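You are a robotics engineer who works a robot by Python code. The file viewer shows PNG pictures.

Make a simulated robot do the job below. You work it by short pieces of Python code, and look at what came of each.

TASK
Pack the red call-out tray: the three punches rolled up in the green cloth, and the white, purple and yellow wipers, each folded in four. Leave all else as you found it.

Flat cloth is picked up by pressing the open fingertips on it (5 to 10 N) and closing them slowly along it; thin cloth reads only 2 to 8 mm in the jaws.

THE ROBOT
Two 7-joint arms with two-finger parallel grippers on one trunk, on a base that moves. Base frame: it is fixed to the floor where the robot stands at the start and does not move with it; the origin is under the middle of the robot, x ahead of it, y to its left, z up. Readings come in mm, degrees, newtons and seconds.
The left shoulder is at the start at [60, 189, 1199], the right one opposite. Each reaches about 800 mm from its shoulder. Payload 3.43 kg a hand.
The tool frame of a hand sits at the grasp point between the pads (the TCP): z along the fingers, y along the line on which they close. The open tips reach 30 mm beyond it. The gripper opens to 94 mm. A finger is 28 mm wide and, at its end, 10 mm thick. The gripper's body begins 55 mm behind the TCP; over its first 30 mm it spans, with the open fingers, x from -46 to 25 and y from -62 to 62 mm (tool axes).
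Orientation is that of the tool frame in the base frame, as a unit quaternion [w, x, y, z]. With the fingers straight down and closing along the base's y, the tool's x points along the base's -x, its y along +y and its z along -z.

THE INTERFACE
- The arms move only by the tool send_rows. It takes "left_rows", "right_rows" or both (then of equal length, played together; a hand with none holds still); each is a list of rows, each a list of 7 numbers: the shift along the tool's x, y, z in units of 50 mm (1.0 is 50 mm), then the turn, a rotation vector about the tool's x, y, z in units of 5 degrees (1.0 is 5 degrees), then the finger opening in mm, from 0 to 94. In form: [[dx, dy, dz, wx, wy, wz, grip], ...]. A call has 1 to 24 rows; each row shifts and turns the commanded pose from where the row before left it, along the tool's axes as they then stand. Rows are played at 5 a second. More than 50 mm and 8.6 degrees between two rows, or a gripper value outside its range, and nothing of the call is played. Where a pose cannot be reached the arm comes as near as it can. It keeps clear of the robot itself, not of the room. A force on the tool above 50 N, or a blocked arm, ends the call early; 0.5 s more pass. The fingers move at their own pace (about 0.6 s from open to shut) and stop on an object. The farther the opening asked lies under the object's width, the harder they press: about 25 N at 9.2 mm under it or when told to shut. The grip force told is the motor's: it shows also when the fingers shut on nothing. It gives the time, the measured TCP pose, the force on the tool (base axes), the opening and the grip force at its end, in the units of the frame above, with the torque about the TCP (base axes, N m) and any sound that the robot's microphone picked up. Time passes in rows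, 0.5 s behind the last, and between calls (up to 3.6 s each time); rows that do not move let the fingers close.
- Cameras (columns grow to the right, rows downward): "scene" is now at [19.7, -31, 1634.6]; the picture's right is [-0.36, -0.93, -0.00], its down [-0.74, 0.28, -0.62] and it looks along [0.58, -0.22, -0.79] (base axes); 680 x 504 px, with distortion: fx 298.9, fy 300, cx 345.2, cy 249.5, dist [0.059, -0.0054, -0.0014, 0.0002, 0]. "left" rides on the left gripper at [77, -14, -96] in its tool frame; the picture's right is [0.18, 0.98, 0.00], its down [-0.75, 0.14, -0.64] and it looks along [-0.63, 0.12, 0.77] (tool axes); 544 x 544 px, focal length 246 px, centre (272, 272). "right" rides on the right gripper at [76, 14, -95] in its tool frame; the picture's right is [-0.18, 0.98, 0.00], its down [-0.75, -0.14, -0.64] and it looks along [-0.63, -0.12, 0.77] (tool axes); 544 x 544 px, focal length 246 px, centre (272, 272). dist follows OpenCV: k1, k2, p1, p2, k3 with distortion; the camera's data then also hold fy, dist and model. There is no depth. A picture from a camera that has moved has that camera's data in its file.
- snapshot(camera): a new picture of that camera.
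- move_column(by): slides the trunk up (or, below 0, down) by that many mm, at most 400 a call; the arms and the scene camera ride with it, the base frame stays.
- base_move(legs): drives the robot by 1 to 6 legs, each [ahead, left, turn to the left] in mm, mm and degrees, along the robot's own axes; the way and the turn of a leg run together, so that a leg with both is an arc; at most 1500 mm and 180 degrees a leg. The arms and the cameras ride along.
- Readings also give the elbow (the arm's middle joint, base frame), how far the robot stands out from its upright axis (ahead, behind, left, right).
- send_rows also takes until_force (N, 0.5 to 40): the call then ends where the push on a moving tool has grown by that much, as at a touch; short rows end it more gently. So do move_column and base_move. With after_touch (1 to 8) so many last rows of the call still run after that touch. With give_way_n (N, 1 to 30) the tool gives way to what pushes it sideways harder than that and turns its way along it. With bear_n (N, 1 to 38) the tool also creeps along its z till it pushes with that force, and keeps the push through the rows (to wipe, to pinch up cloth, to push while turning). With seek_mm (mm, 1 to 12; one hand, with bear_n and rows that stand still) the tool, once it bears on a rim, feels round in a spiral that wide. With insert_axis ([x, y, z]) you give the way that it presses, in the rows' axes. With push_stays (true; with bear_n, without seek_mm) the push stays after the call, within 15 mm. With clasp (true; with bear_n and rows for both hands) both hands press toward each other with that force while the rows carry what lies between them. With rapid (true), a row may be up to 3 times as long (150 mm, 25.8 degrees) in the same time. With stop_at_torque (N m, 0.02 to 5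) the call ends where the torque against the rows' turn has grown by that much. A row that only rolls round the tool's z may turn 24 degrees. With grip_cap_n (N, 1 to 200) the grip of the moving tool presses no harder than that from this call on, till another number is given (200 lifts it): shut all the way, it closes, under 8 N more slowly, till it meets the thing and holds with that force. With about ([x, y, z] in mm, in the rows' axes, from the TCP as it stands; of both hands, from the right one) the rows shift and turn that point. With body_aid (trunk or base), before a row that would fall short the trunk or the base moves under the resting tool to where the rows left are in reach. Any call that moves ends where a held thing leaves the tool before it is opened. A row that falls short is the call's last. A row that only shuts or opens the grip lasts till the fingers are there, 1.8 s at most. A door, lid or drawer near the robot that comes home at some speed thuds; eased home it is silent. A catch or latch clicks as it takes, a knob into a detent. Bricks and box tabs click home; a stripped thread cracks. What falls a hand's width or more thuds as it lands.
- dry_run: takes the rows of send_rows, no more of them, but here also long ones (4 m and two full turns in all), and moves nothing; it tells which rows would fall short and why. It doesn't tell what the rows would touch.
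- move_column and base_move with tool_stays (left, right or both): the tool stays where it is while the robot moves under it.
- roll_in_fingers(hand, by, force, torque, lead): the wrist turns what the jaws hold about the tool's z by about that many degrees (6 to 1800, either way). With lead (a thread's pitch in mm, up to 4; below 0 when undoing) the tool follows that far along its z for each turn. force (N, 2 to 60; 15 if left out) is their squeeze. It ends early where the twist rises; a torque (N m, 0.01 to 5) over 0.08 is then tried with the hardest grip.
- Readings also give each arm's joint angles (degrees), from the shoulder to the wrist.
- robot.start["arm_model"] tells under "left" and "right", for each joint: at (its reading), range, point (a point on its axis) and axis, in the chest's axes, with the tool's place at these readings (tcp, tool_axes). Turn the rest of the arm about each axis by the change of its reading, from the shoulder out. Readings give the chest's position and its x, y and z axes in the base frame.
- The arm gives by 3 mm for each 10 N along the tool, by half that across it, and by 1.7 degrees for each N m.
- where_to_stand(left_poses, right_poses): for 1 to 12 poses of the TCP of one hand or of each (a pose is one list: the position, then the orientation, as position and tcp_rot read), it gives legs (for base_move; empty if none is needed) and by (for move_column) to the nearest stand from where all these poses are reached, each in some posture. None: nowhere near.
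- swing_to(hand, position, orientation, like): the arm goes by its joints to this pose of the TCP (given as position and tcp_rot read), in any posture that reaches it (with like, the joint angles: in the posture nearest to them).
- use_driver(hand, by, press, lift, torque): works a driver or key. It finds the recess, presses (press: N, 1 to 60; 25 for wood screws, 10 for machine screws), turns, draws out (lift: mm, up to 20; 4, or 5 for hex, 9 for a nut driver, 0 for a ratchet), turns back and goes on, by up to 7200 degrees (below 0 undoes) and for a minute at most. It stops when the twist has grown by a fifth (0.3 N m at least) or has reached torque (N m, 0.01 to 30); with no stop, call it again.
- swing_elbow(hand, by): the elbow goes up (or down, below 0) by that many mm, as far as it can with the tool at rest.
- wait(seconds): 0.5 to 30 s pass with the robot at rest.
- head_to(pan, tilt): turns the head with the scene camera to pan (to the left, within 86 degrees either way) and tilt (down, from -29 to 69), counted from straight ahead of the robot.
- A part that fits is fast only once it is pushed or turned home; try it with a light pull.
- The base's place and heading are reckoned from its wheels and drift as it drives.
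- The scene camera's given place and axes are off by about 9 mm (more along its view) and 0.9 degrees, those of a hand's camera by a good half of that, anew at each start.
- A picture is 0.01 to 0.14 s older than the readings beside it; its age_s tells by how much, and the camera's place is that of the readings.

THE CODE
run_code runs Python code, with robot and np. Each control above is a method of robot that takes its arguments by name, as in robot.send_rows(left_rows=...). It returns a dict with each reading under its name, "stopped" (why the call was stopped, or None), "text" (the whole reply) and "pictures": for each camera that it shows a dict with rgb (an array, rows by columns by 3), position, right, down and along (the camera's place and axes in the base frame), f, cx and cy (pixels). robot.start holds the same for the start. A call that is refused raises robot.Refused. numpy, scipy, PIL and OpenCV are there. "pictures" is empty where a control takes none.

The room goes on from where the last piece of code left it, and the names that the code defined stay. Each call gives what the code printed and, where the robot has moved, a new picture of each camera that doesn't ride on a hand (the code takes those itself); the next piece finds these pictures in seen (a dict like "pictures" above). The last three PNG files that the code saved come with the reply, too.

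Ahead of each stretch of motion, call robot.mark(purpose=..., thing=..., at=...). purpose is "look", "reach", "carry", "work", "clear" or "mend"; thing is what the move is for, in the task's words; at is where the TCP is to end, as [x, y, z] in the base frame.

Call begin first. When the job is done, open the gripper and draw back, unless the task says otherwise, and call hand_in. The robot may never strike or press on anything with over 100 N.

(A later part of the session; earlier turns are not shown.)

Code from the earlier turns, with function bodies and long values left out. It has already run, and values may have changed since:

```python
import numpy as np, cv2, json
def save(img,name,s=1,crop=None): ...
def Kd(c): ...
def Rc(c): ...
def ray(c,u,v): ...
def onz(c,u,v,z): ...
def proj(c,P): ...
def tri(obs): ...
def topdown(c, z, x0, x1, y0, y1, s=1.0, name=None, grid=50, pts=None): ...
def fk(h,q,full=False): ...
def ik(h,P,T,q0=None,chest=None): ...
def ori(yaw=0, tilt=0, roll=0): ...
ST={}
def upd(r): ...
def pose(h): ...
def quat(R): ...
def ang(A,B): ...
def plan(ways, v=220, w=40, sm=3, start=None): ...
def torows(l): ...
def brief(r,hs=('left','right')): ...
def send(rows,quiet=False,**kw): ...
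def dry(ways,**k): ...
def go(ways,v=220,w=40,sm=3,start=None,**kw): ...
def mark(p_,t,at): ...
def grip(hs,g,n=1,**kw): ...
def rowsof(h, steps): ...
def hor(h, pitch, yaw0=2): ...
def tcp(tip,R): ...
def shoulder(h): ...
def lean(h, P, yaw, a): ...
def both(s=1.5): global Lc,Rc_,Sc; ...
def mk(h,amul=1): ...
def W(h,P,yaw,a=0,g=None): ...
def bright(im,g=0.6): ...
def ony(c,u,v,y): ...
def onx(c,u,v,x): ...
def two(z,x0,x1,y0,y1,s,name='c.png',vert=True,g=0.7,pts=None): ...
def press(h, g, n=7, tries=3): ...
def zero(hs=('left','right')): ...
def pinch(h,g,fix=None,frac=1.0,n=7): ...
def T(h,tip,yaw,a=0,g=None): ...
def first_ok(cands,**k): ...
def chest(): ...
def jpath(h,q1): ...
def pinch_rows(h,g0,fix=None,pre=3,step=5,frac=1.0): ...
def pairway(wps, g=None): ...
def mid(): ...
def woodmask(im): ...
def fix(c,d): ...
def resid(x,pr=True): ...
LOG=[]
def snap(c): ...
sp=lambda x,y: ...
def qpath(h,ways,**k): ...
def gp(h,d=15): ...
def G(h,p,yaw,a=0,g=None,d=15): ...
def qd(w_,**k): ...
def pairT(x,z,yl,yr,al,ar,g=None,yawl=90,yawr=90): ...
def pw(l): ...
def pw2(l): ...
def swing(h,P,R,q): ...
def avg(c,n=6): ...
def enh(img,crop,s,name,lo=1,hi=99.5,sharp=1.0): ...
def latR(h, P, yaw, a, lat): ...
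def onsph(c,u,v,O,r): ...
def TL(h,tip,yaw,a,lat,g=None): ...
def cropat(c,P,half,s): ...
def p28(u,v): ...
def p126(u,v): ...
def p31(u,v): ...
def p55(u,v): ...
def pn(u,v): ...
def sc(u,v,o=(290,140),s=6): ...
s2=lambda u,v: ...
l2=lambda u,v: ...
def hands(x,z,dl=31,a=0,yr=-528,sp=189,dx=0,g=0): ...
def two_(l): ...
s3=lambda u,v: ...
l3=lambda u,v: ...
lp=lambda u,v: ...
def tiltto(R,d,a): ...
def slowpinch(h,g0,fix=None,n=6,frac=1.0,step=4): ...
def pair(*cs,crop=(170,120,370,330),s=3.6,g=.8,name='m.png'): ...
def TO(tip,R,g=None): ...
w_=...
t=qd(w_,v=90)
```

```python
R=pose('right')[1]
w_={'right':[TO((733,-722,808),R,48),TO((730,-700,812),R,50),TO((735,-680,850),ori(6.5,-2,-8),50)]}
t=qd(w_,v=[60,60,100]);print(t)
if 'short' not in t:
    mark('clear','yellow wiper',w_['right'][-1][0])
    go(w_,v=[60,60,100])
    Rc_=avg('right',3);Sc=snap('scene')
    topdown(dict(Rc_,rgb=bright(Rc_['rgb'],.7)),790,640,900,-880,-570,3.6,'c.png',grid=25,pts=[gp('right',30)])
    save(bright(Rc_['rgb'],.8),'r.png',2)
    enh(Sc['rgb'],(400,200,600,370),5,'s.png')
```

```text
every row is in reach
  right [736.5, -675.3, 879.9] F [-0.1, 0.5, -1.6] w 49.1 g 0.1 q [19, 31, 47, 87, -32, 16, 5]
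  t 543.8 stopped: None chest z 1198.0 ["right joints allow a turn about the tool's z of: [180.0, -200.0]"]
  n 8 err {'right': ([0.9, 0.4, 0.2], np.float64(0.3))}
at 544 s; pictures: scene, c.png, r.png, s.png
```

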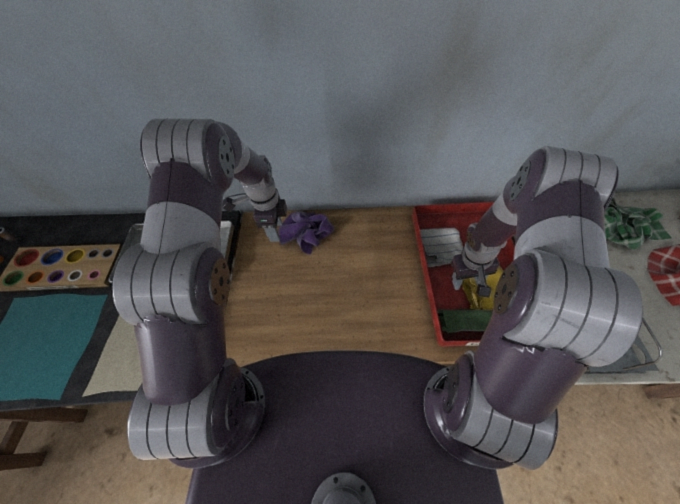

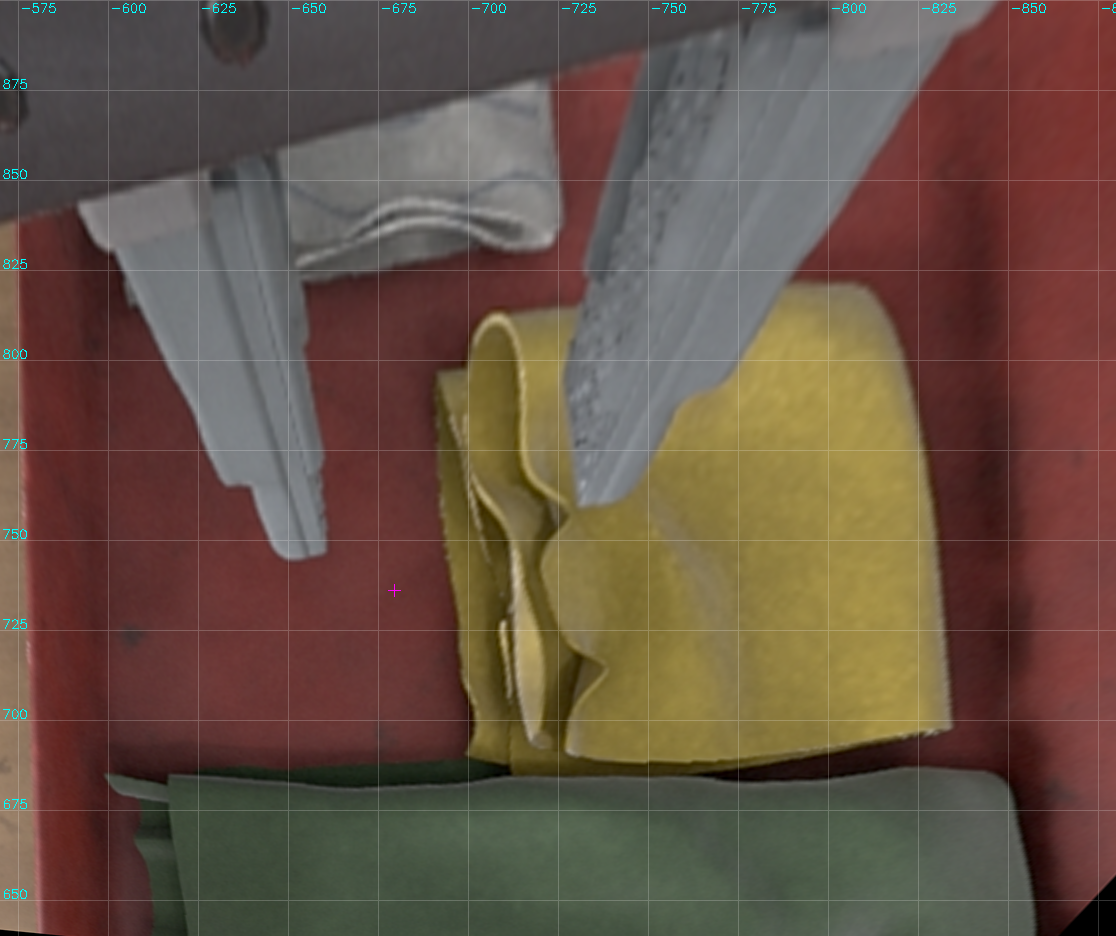

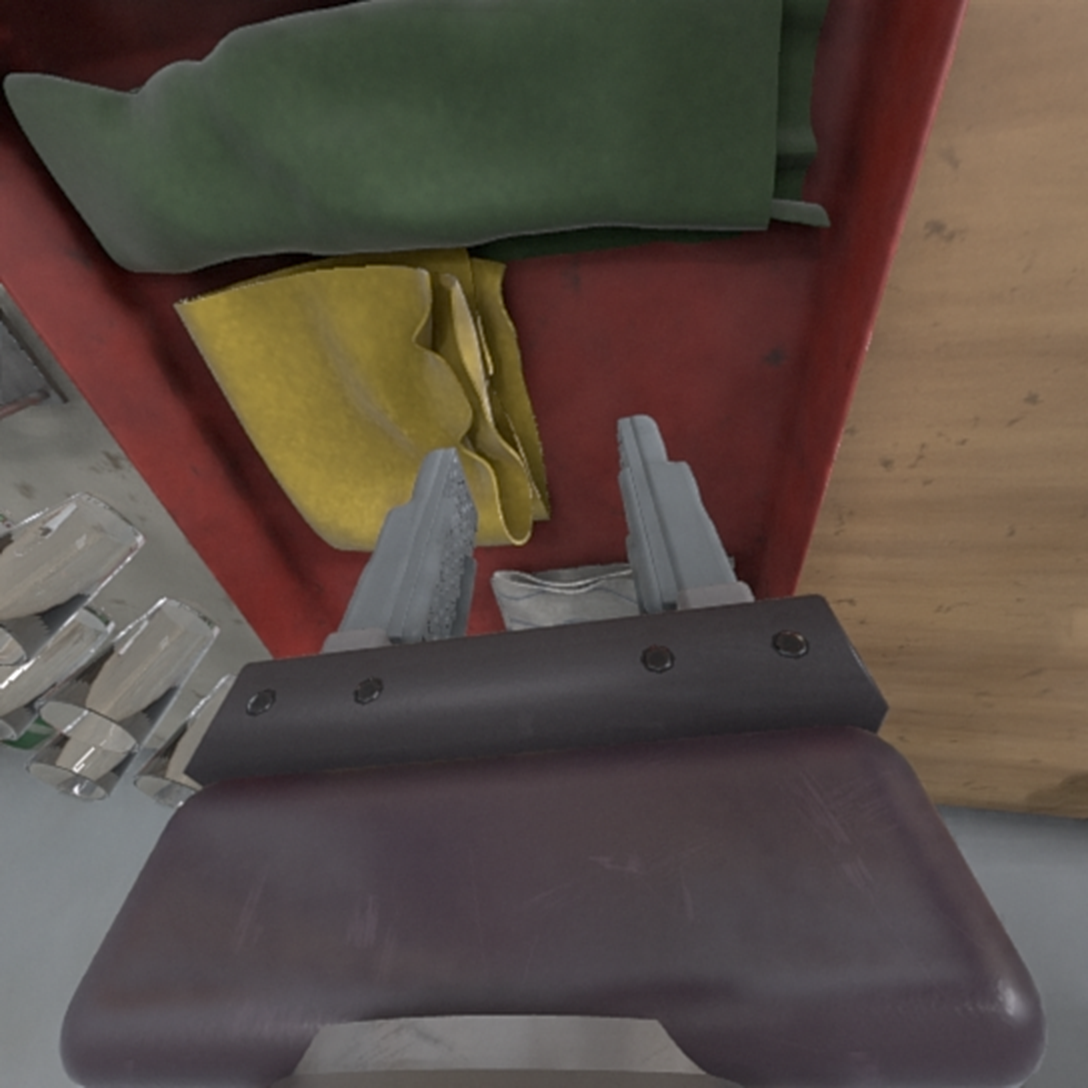

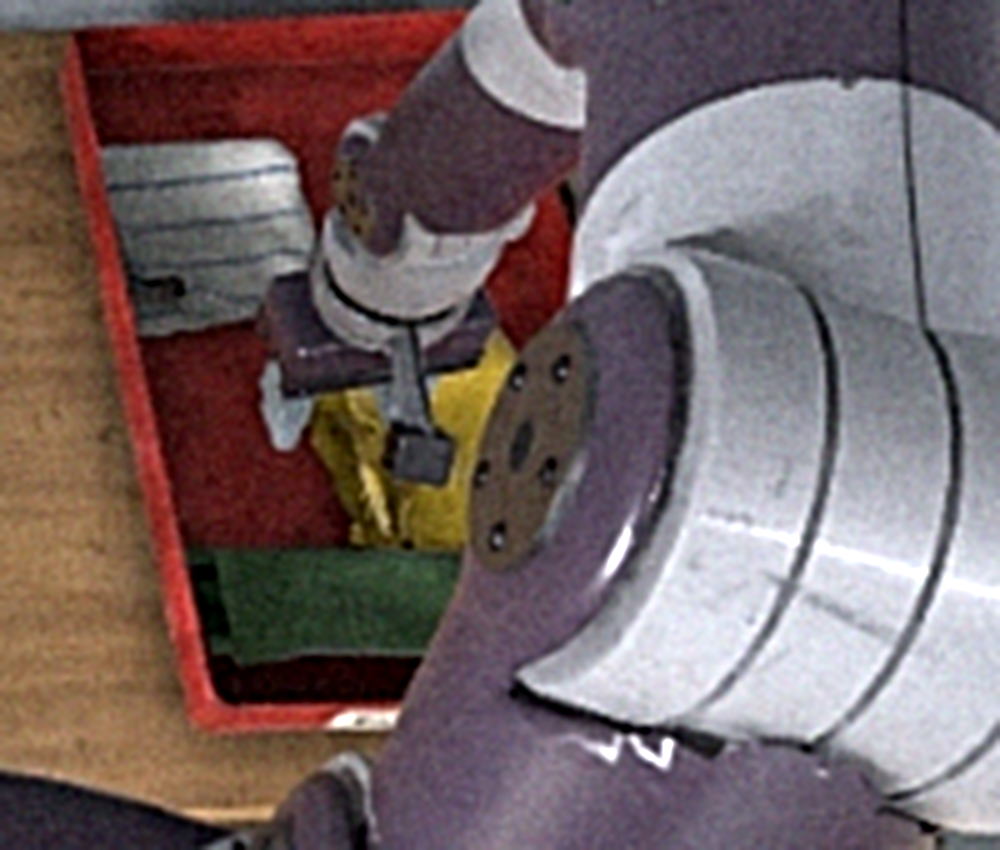

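```python
Lc=avg('left',4);Sc=avg('scene',4)
save(bright(Lc['rgb'],.6),'l.png',2)
enh(Sc['rgb'],(270,200,345,262),14,'s.png',sharp=1.0)
c=LOG[27][1]
enh(bright(c['rgb'],.6),(60,20,280,270),5,'b.png')
```

```text
at 544 s; pictures: l.png, s.png, b.png
```

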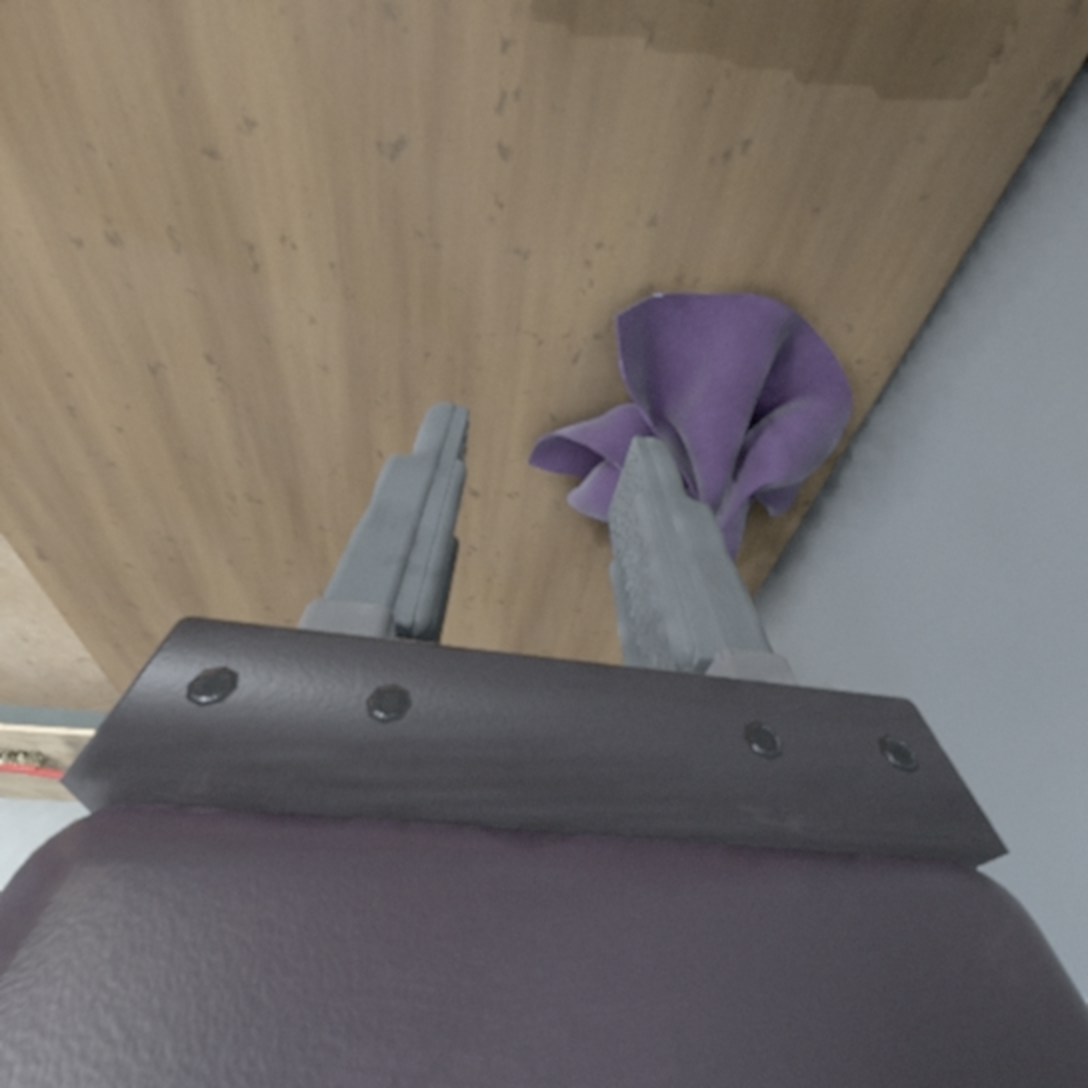

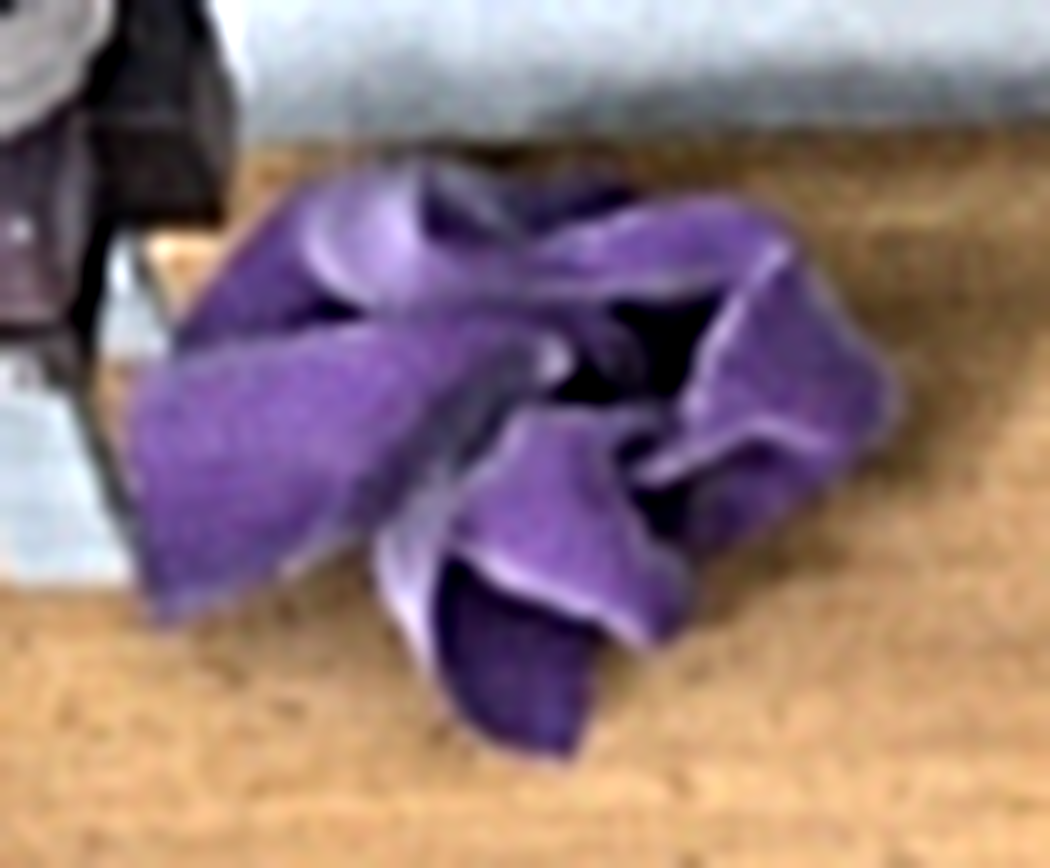

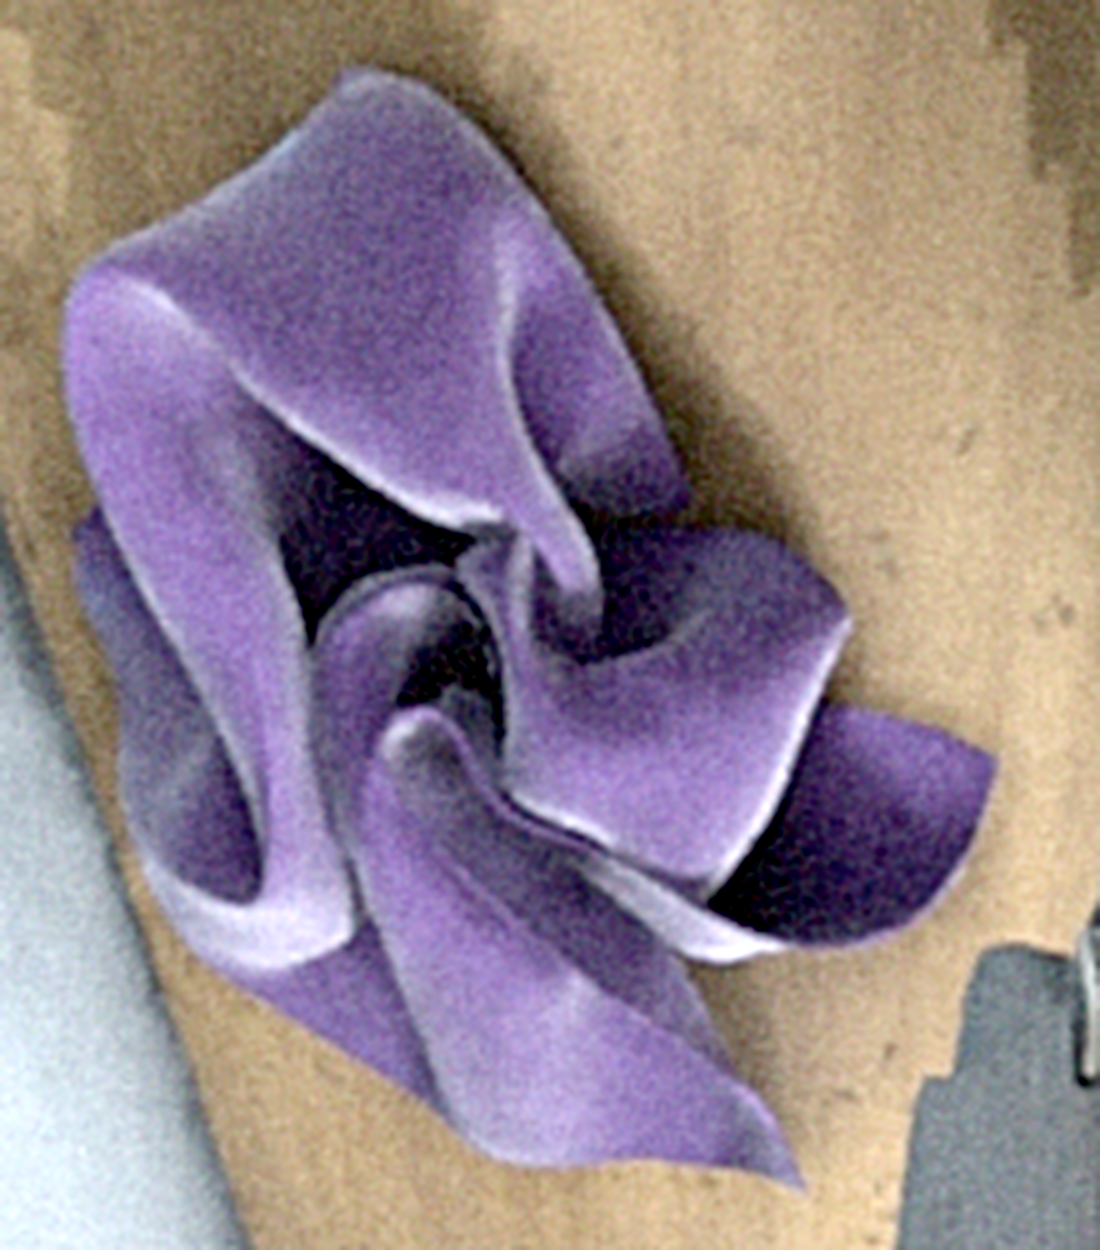

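```python
c27=LOG[27][1];c83=LOG[83][1];c62=LOG[62][1]
enh(bright(Lc['rgb'],.6),(255,135,385,275),8,'l.png')
enh(bright(c83['rgb'],.6),(310,100,450,270),7,'a.png')
enh(bright(c27['rgb'],.6),(130,110,270,270),7,'b.png')
```

```text
at 544 s; pictures: l.png, a.png, b.png
```

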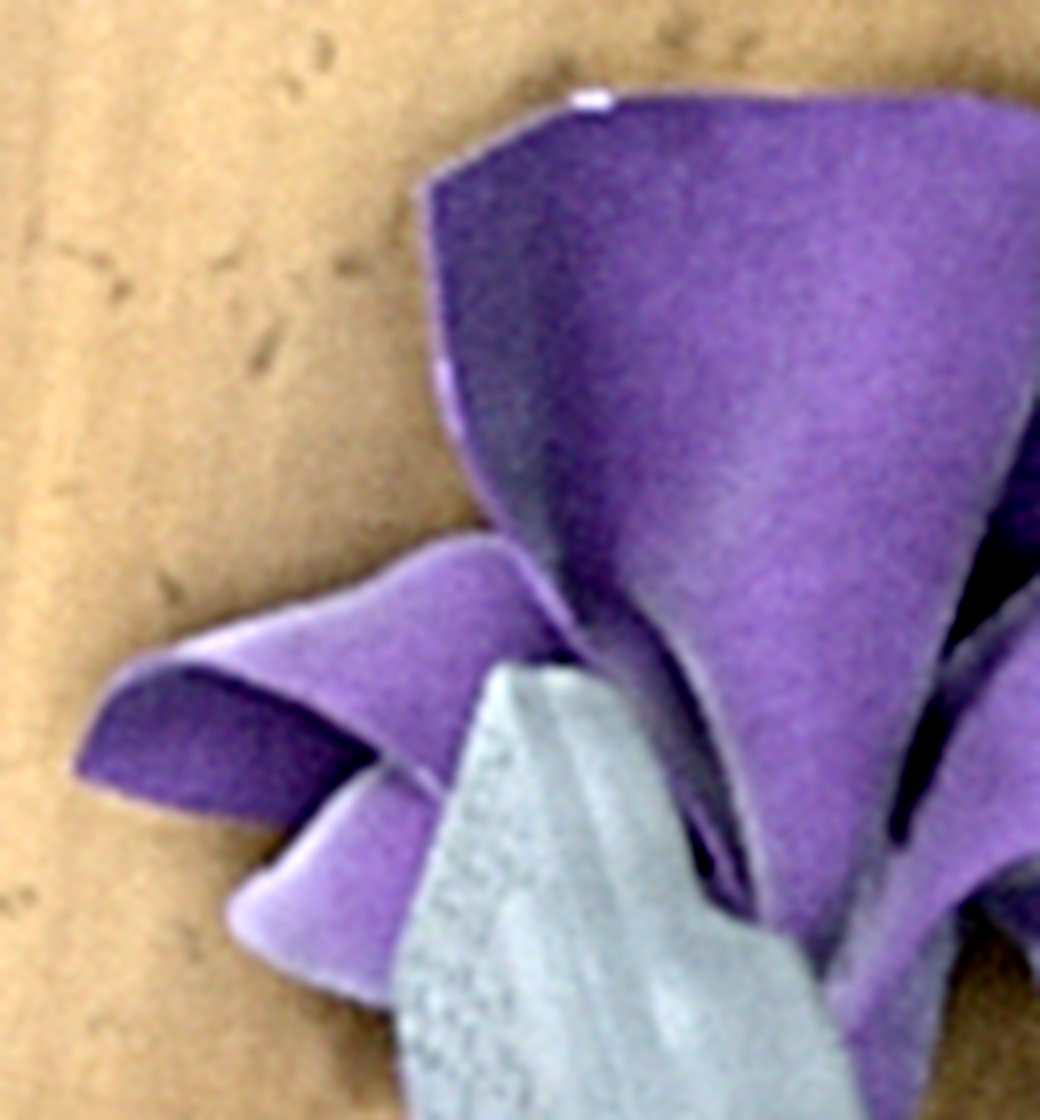

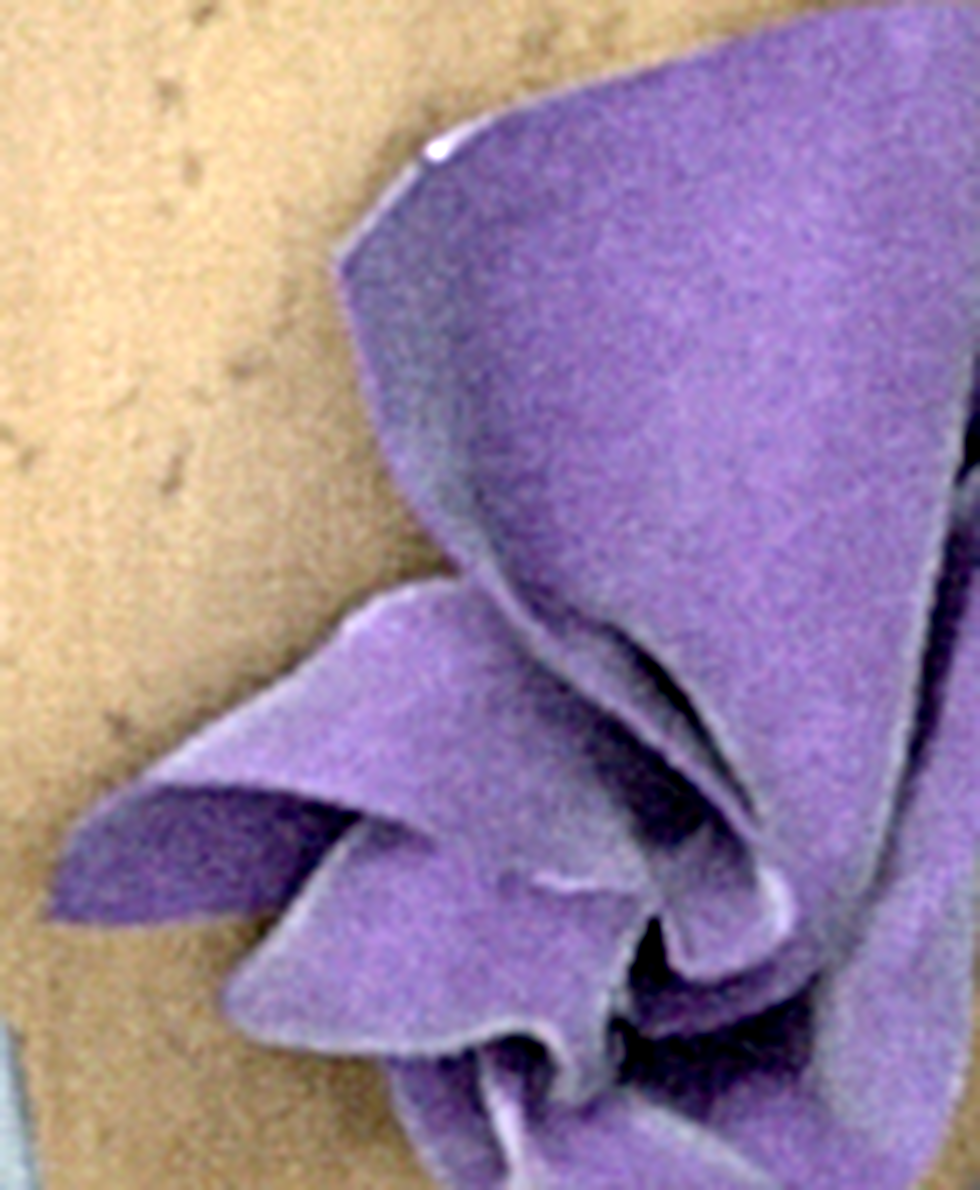

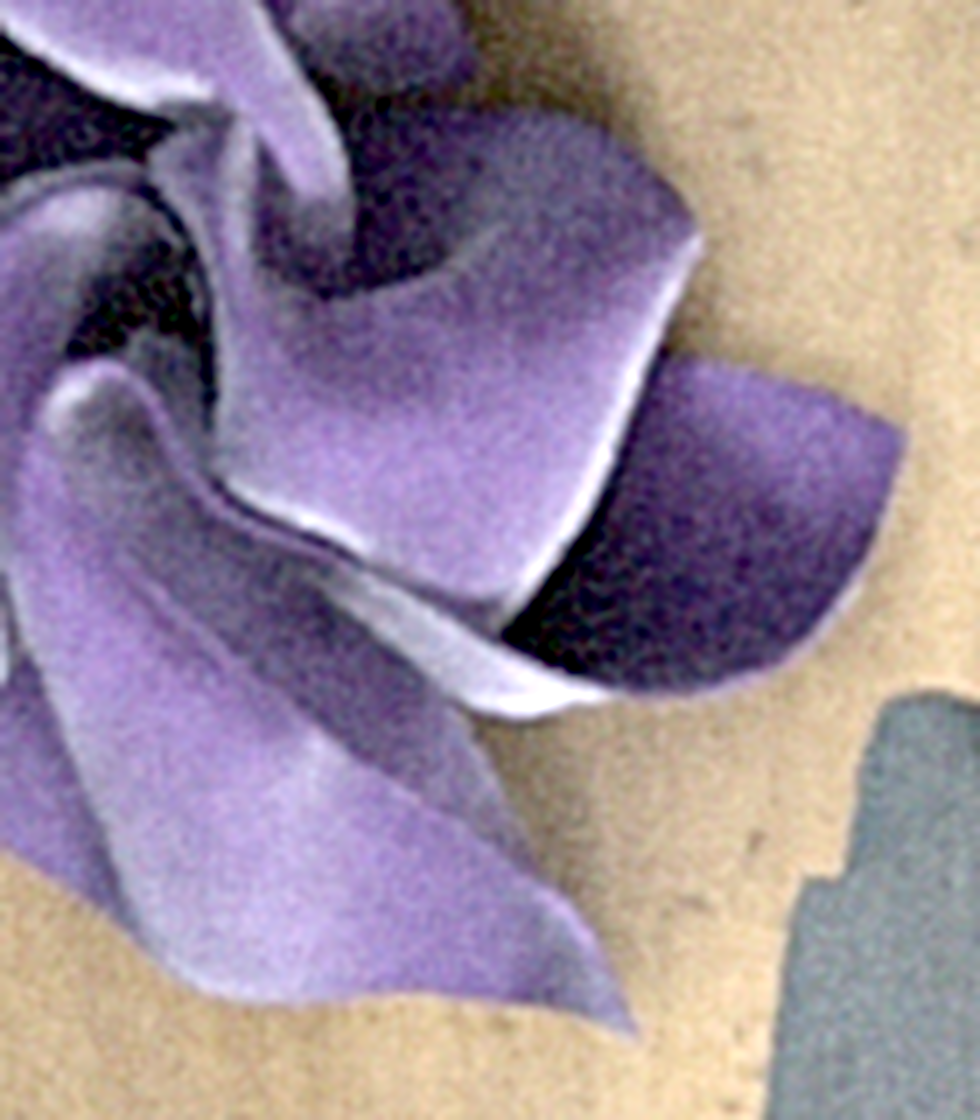

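```python
fa=lambda u,v:(c83,310+u/7,100+v/7)
fb=lambda u,v:(c27,130+u/7,110+v/7)
fl=lambda u,v:(Lc,255+u/8,135+v/8)
fs=lambda u,v:(Sc,270+u/14,200+v/14)
print('P1',tri([fa(336,262),fb(636,1035),fl(422,186)]),tri([fb(636,1035),fl(422,186)]),tri([fs(160,625),fl(422,186)]))
print('P2',tri([fa(50,915),fb(905,435),fl(74,770)]),tri([fb(905,435),fl(74,770)]),tri([fs(570,760),fl(74,770)]))
print('lobe',tri([fa(222,1000),fb(700,240),fl(228,915)]))
print('rim50',tri([fa(400,480),fb(545,885),fl(455,430)]))
print('Z',tri([fa(425,840),fb(500,635),fl(440,800)]))
for z in (781,790):
    print(z,'e1',onz(*fb(660,355),z).round(),onz(*fl(295,825),z).round(),onz(*fa(280,912),z).round(),'P1 side',onz(*fl(590,98),z).round(),onz(*fl(800,98),z).round(),onz(*fb(440,995),z).round())
print(ST['stands out'],ST['robot x, y, heading'])
print('left table front',[onz(Sc,u,v,779).round().tolist() for u,v in [(5,409),(60,406),(130,400)]],'wood',[onz(Sc,u,v,779).round().tolist() for u,v in [(440,361),(240,366)]])
```

```text
P1 (array([ 904.3, -125.5,  784.7]), [1.3, 0.9, 2.1]) (array([ 903.8, -125.7,  784.4]), [1.5, 1.5]) (array([ 904.7, -127.4,  791.7]), [5.0, 5.0])
P2 (array([ 877.2, -224.4,  766.7]), [1.4, 0.6, 1.9]) (array([ 876.5, -224.5,  766.1]), [1.2, 1.2]) (array([ 878.4, -224.3,  772.3]), [4.6, 4.6])
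lobe (array([ 906.8, -243.8,  770.6]), [1.9, 0.6, 2.3])
rim50 (array([ 917.3, -152.5,  787.2]), [0.8, 2.9, 3.0])
Z (array([ 923.4, -198.4,  801.3]), [0.6, 0.7, 0.8])
781 e1 [ 909. -232.  781.] [ 909. -219.  781.] [ 912. -220.  781.] P1 side [ 920. -113.  781.] [ 945. -108.  781.] [ 940. -122.  781.]
790 e1 [ 906. -235.  790.] [ 907. -214.  790.] [ 908. -214.  790.] P1 side [ 918. -111.  790.] [ 942. -107.  790.] [ 936. -129.  790.]
[570.0, 250.0, 300.0, 380.0] [351.2, -335.4, -0.6]
left table front [[455.0, 473.0, 779.0], [456.0, 352.0, 779.0], [463.0, 194.0, 779.0]] wood [[543.0, -593.0, 779.0], [535.0, -59.0, 779.0]]
at 544 s; pictures: none, as the robot has not moved
```

```python
s0=robot.start['pictures']['scene']
save(bright(s0['rgb'],.7),'s.png',2)
print(robot.start['text'][:1500])
print(robot.start.get('stands out'))
```

```text
time: 0.0
left_position: [408.7, 54.7, 1037.4]
left_tcp_rot: [-0.004, -0.003, 1.0, 0.003]
left_ft_force: [0.0, 0.0, 0.0]
left_torque: [0.0, 0.0, 0.0]
left_gripper_width: 93.9
left_grasp_force: 0.0
left_joint angles: [-21.1, 22.4, 17.7, 104.6, -0.3, 35.7, 21.7]
left_elbow: [236.8, 121.1, 1444.1]
right_position: [328.5, -309.4, 968.7]
right_tcp_rot: [-0.004, 0.0, 1.0, 0.0]
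right_ft_force: [0.0, 0.0, 0.0]
right_torque: [0.0, 0.0, 0.0]
right_gripper_width: 93.9
right_grasp_force: 0.0
right_joint angles: [24.1, 5.0, 51.6, 102.5, -0.5, 21.3, -23.6]
right_elbow: [211.1, -255.9, 1414.9]
trunk travel left (down, up): [-771.0, 219.0]
robot x, y, heading: [-1.8, -2.6, 0.1]
stands out: [460.0, 230.0, 270.0, 370.0]
chest position: [1.4, -0.9, 1198.0]
chest axes: [[1.0, 0.0, -0.0013], [0.0, 1.0, 0.0007], [0.0013, -0.0007, 1.0]]
head pan, tilt: [-21.0, 51.9]
[460.0, 230.0, 270.0, 370.0]
at 544 s; pictures: s.png
```

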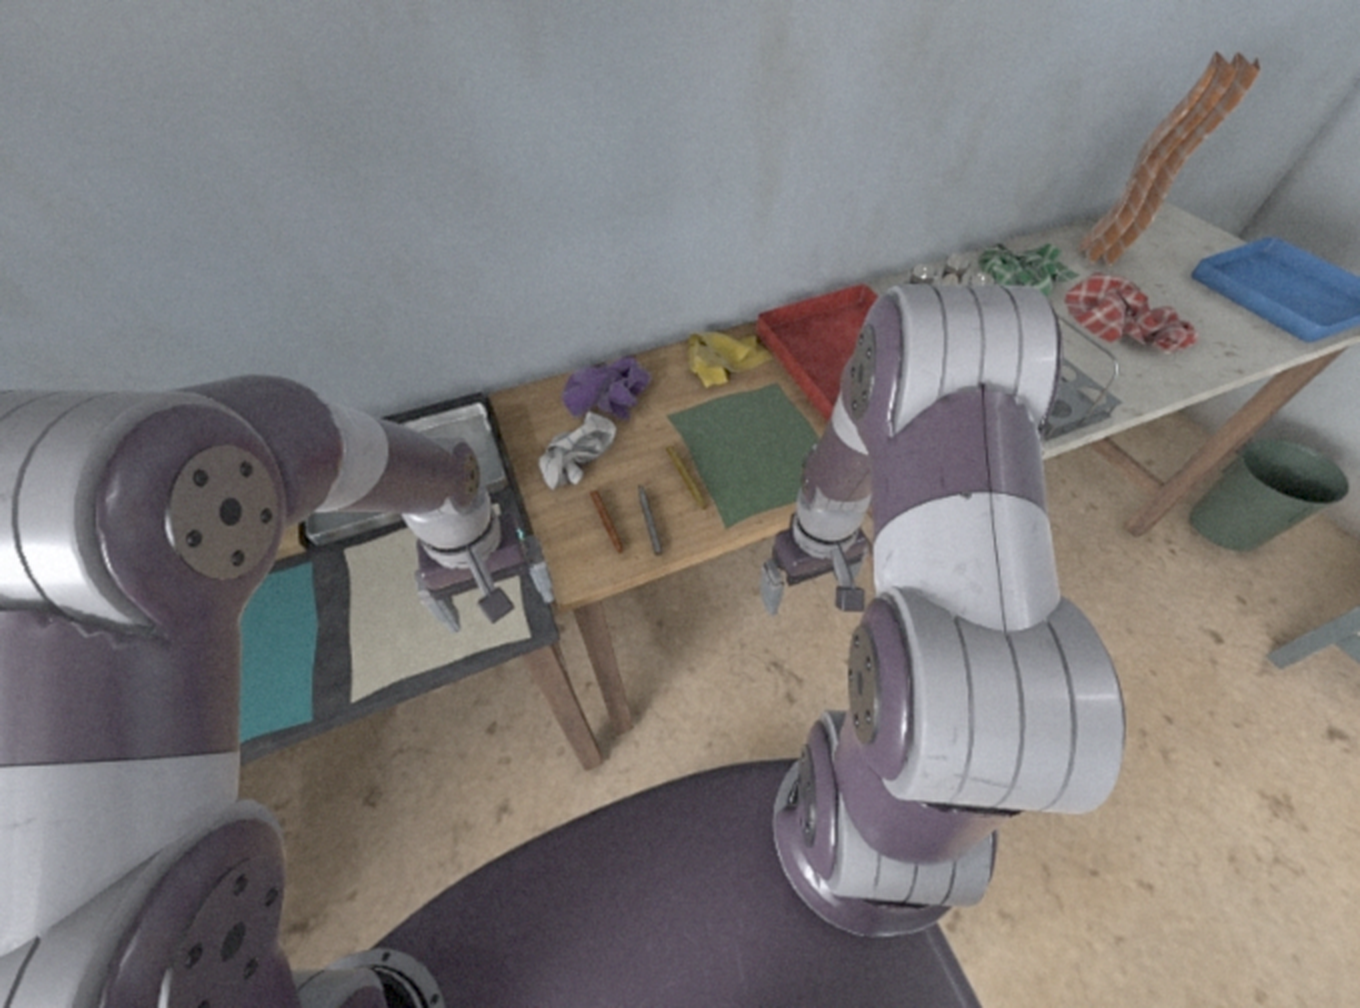

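```python
print('legs',onz(s0,311,366,0).round(),onz(s0,295,385,0).round())
print('P2 on table',onz(*fs(570,760),781).round(),onz(*fl(74,770),781).round(),onz(*fb(905,435),781).round(),onz(*fa(50,915),781).round())
q0=np.array(ST['right_joint angles']);q0[4]=0
for tl,rl in [(0,0),(3,3),(4,4),(6,4),(8,4),(4,8),(10,5)]:
    R=ori(0,tl,rl);print(tl,rl,ik('right',tcp([893,-214,781],R),R,q0,chest()))
for dz in (-60,60):
    R=ori(0,3,3);print('trunk',dz,ik('right',tcp([893,-214,781],R),R,q0,chest()+[0,0,dz]))
```

```text
legs [550. -40.   0.] [491.  62.   0.]
P2 on table [ 878. -228.  781.] [ 874. -216.  781.] [ 876. -229.  781.] [ 875. -216.  781.]
0 0 (array([-3.290e+01,  1.009e+02, -1.230e+01,  3.510e+01,  1.000e-01,
        5.400e+01,  3.280e+01]), 10.2)
3 3 (array([-32.5,  94.5,   0.8,  28.6,   1.3,  52. ,  31.9]), 0.0)
4 4 (array([-32.4,  90.6,   4.5,  31.6,   1.8,  47.8,  31.4]), 0.0)
6 4 (array([-32.9,  86.9,   8.2,  34.4,   0.2,  43.4,  32.9]), 0.0)
8 4 (array([-33.3,  83.8,  11.2,  36.7,  -1.6,  39.4,  34.7]), 0.0)
4 8 (array([-30.9,  86.3,   8.7,  35.1,   7.2,  42.6,  26.3]), 0.0)
10 5 (array([-33.5,  80.5,  14.6,  39.4,  -2.3,  34.5,  35.7]), 0.0)
trunk -60 (array([-32.5,  78.5,   9.2,  37.2,   1.3,  50.9,  31.8]), 0.0)
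trunk 60 (array([-32.5, 113.9, -12.3,  19.7,   1.2,  52.7,  31.9]), 10.4)
at 544 s; pictures: none, as the robot has not moved
```

```python
w_={'right':[TO((770,-560,880),ori(4,-2,-2),44),TO((858,-275,875),ori(0,4,3),38),TO((886,-214,835),ori(0,5,4),36)],
    'left':[T('left',(872,-110,912),-80,0,40),T('left',(875,-58,900),-62,0,36),T('left',(875,-58,900),-62,0,36)]}
t=qd(w_,v=[200,230,130]);print(t)
if 'short' not in t:
    mark('reach','purple wiper, first corner',tcp([893,-214,781],ori(0,5,4)))
    go(w_,v=[200,230,130])
    Rc_=avg('right',4);Lc=avg('left',3);Sc=snap('scene')
    save(bright(Rc_['rgb'],.7),'r.png',2)
    topdown(dict(Rc_,rgb=bright(Rc_['rgb'],.6)),782,850,990,-300,-100,6,'c.png',grid=25,pts=[gp('right',30)])
    save(bright(Lc['rgb'],.6),'l.png',2)
```

```text
every row is in reach
  right [884.1, -217.2, 864.6] F [-0.7, 0.8, -2.9] w 36.1 g 0.1 q [-33, 74, 14, 42, 1, 44, 32]
  left [875.1, -56.5, 929.1] F [-0.1, -0.1, 0.2] w 35.2 g 0.0 q [12, 52, 13, 79, 0, 36, -73]
  t 548.0 stopped: None chest z 1198.1 ["left joints allow a turn about the tool's z of: [100.0, -240.0]", "right joints allow a turn about the tool's z of: [140.0, -200.0]"]
  n 15 err {'right': ([0.7, -1.1, -0.2], np.float64(0.3)), 'left': ([0.1, 1.5, -0.9], np.float64(0.4))}
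at 548 s; pictures: scene, r.png, c.png, l.png
```

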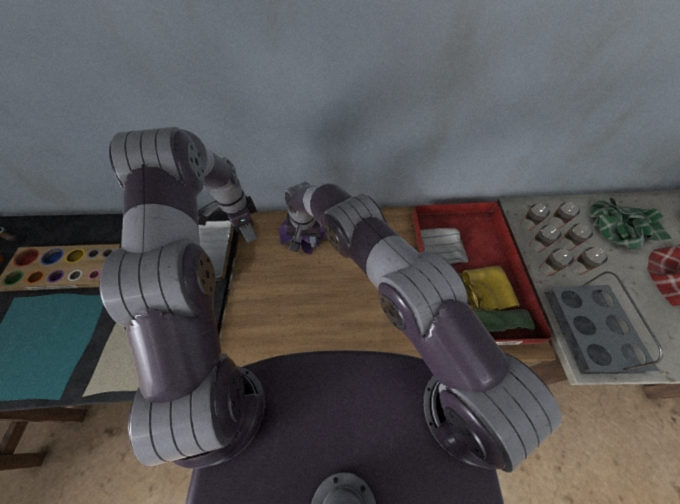

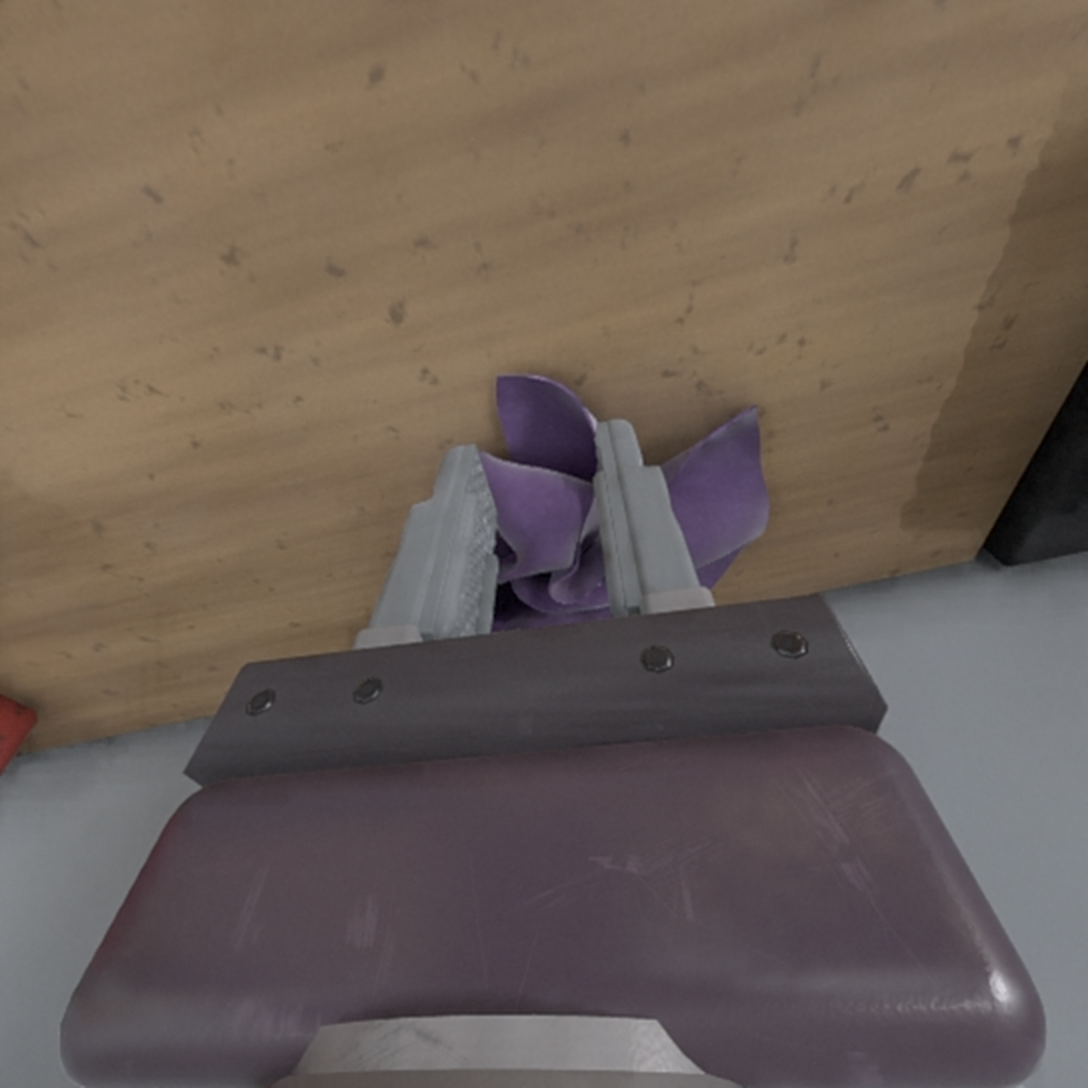

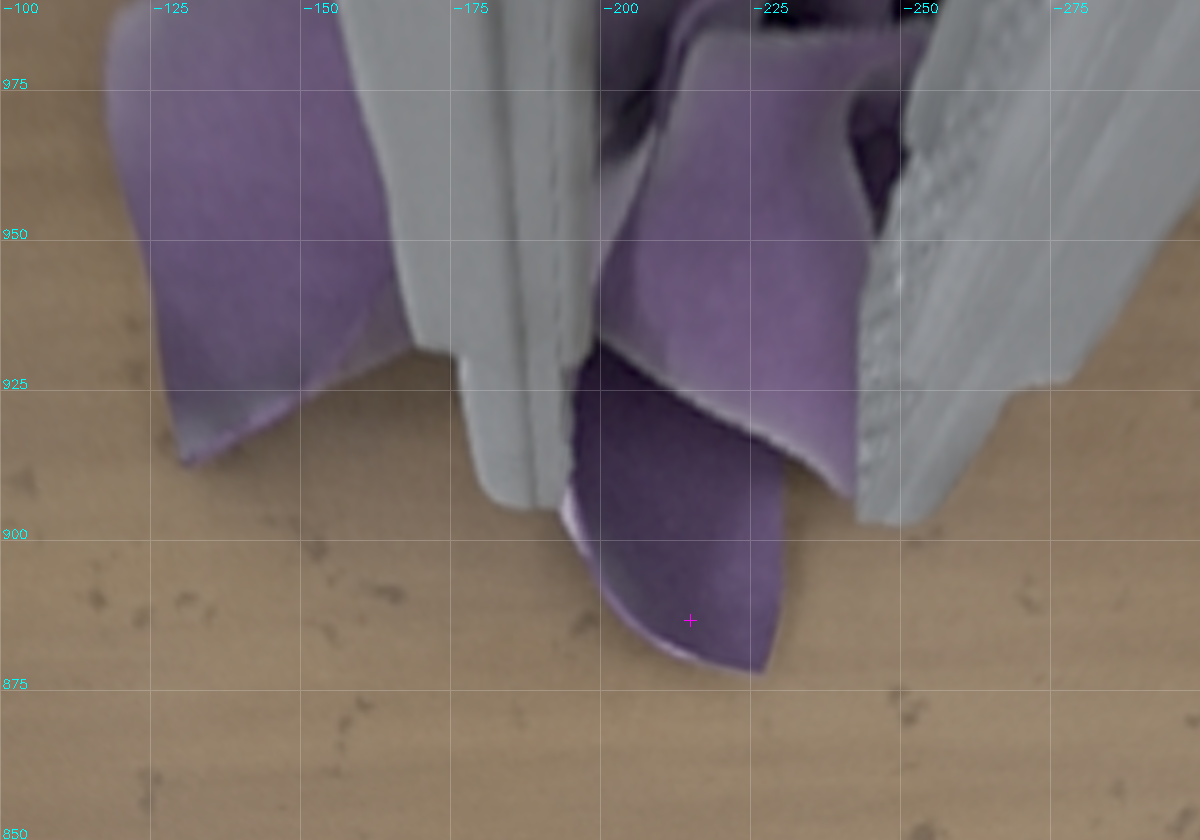

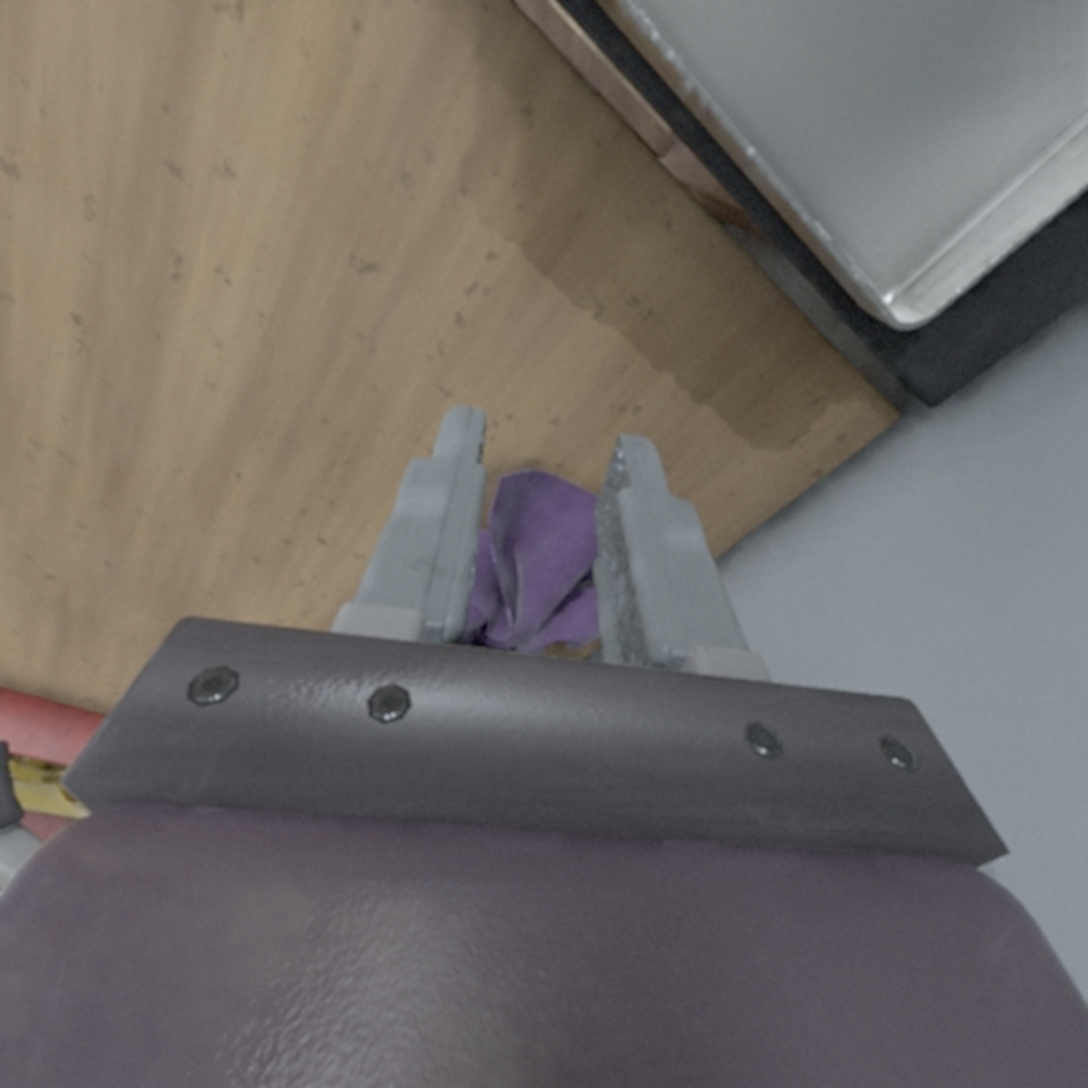

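```python
R=ori(0,4,3.5)
w_={'right':[TO((889,-228,800),R,34),TO((890,-226,790),R,34),TO((890,-217,785),R,34)]}
t=qd(w_,v=[90,50,40]);print(t, qd({'right':[TO((890,-200,779),R,34)]}))
if 'short' not in t:
    go(w_,v=[90,50,40])
    a=snap('right')
    zero(['right']);press('right',34,6);print(ST['right_torque'])
    b=snap('right')
    pair(a,b,g=.6)
    topdown(dict(b,rgb=bright(b['rgb'],.6)),782,850,950,-270,-160,8,'c.png',grid=25,pts=[gp('right',30)])
```

```text
every row is in reach every row is in reach
  right [888.6, -218.6, 814.6] F [-1.0, 0.8, -2.3] w 36.1 g 0.1 q [-33, 86, 8, 33, 1, 46, 32]
  t 549.7 stopped: None chest z 1198.1 ["right joints allow a turn about the tool's z of: [140.0, -200.0]"]
  n 7 err {'right': ([0.7, 0.2, -0.3], np.float64(0.4))}
  right [889.1, -218.0, 812.3] F [-2.6, -0.3, 6.9] w 36.1 g 0.2 q [-33, 89, 7, 31, 0, 48, 32]
  t 550.9 stopped: None chest z 1198.1 ["right joints allow a turn about the tool's z of: [140.0, -200.0]"]
[-0.3, 0.1, 0.0]
at 551 s; pictures: scene, m.png, c.png
```

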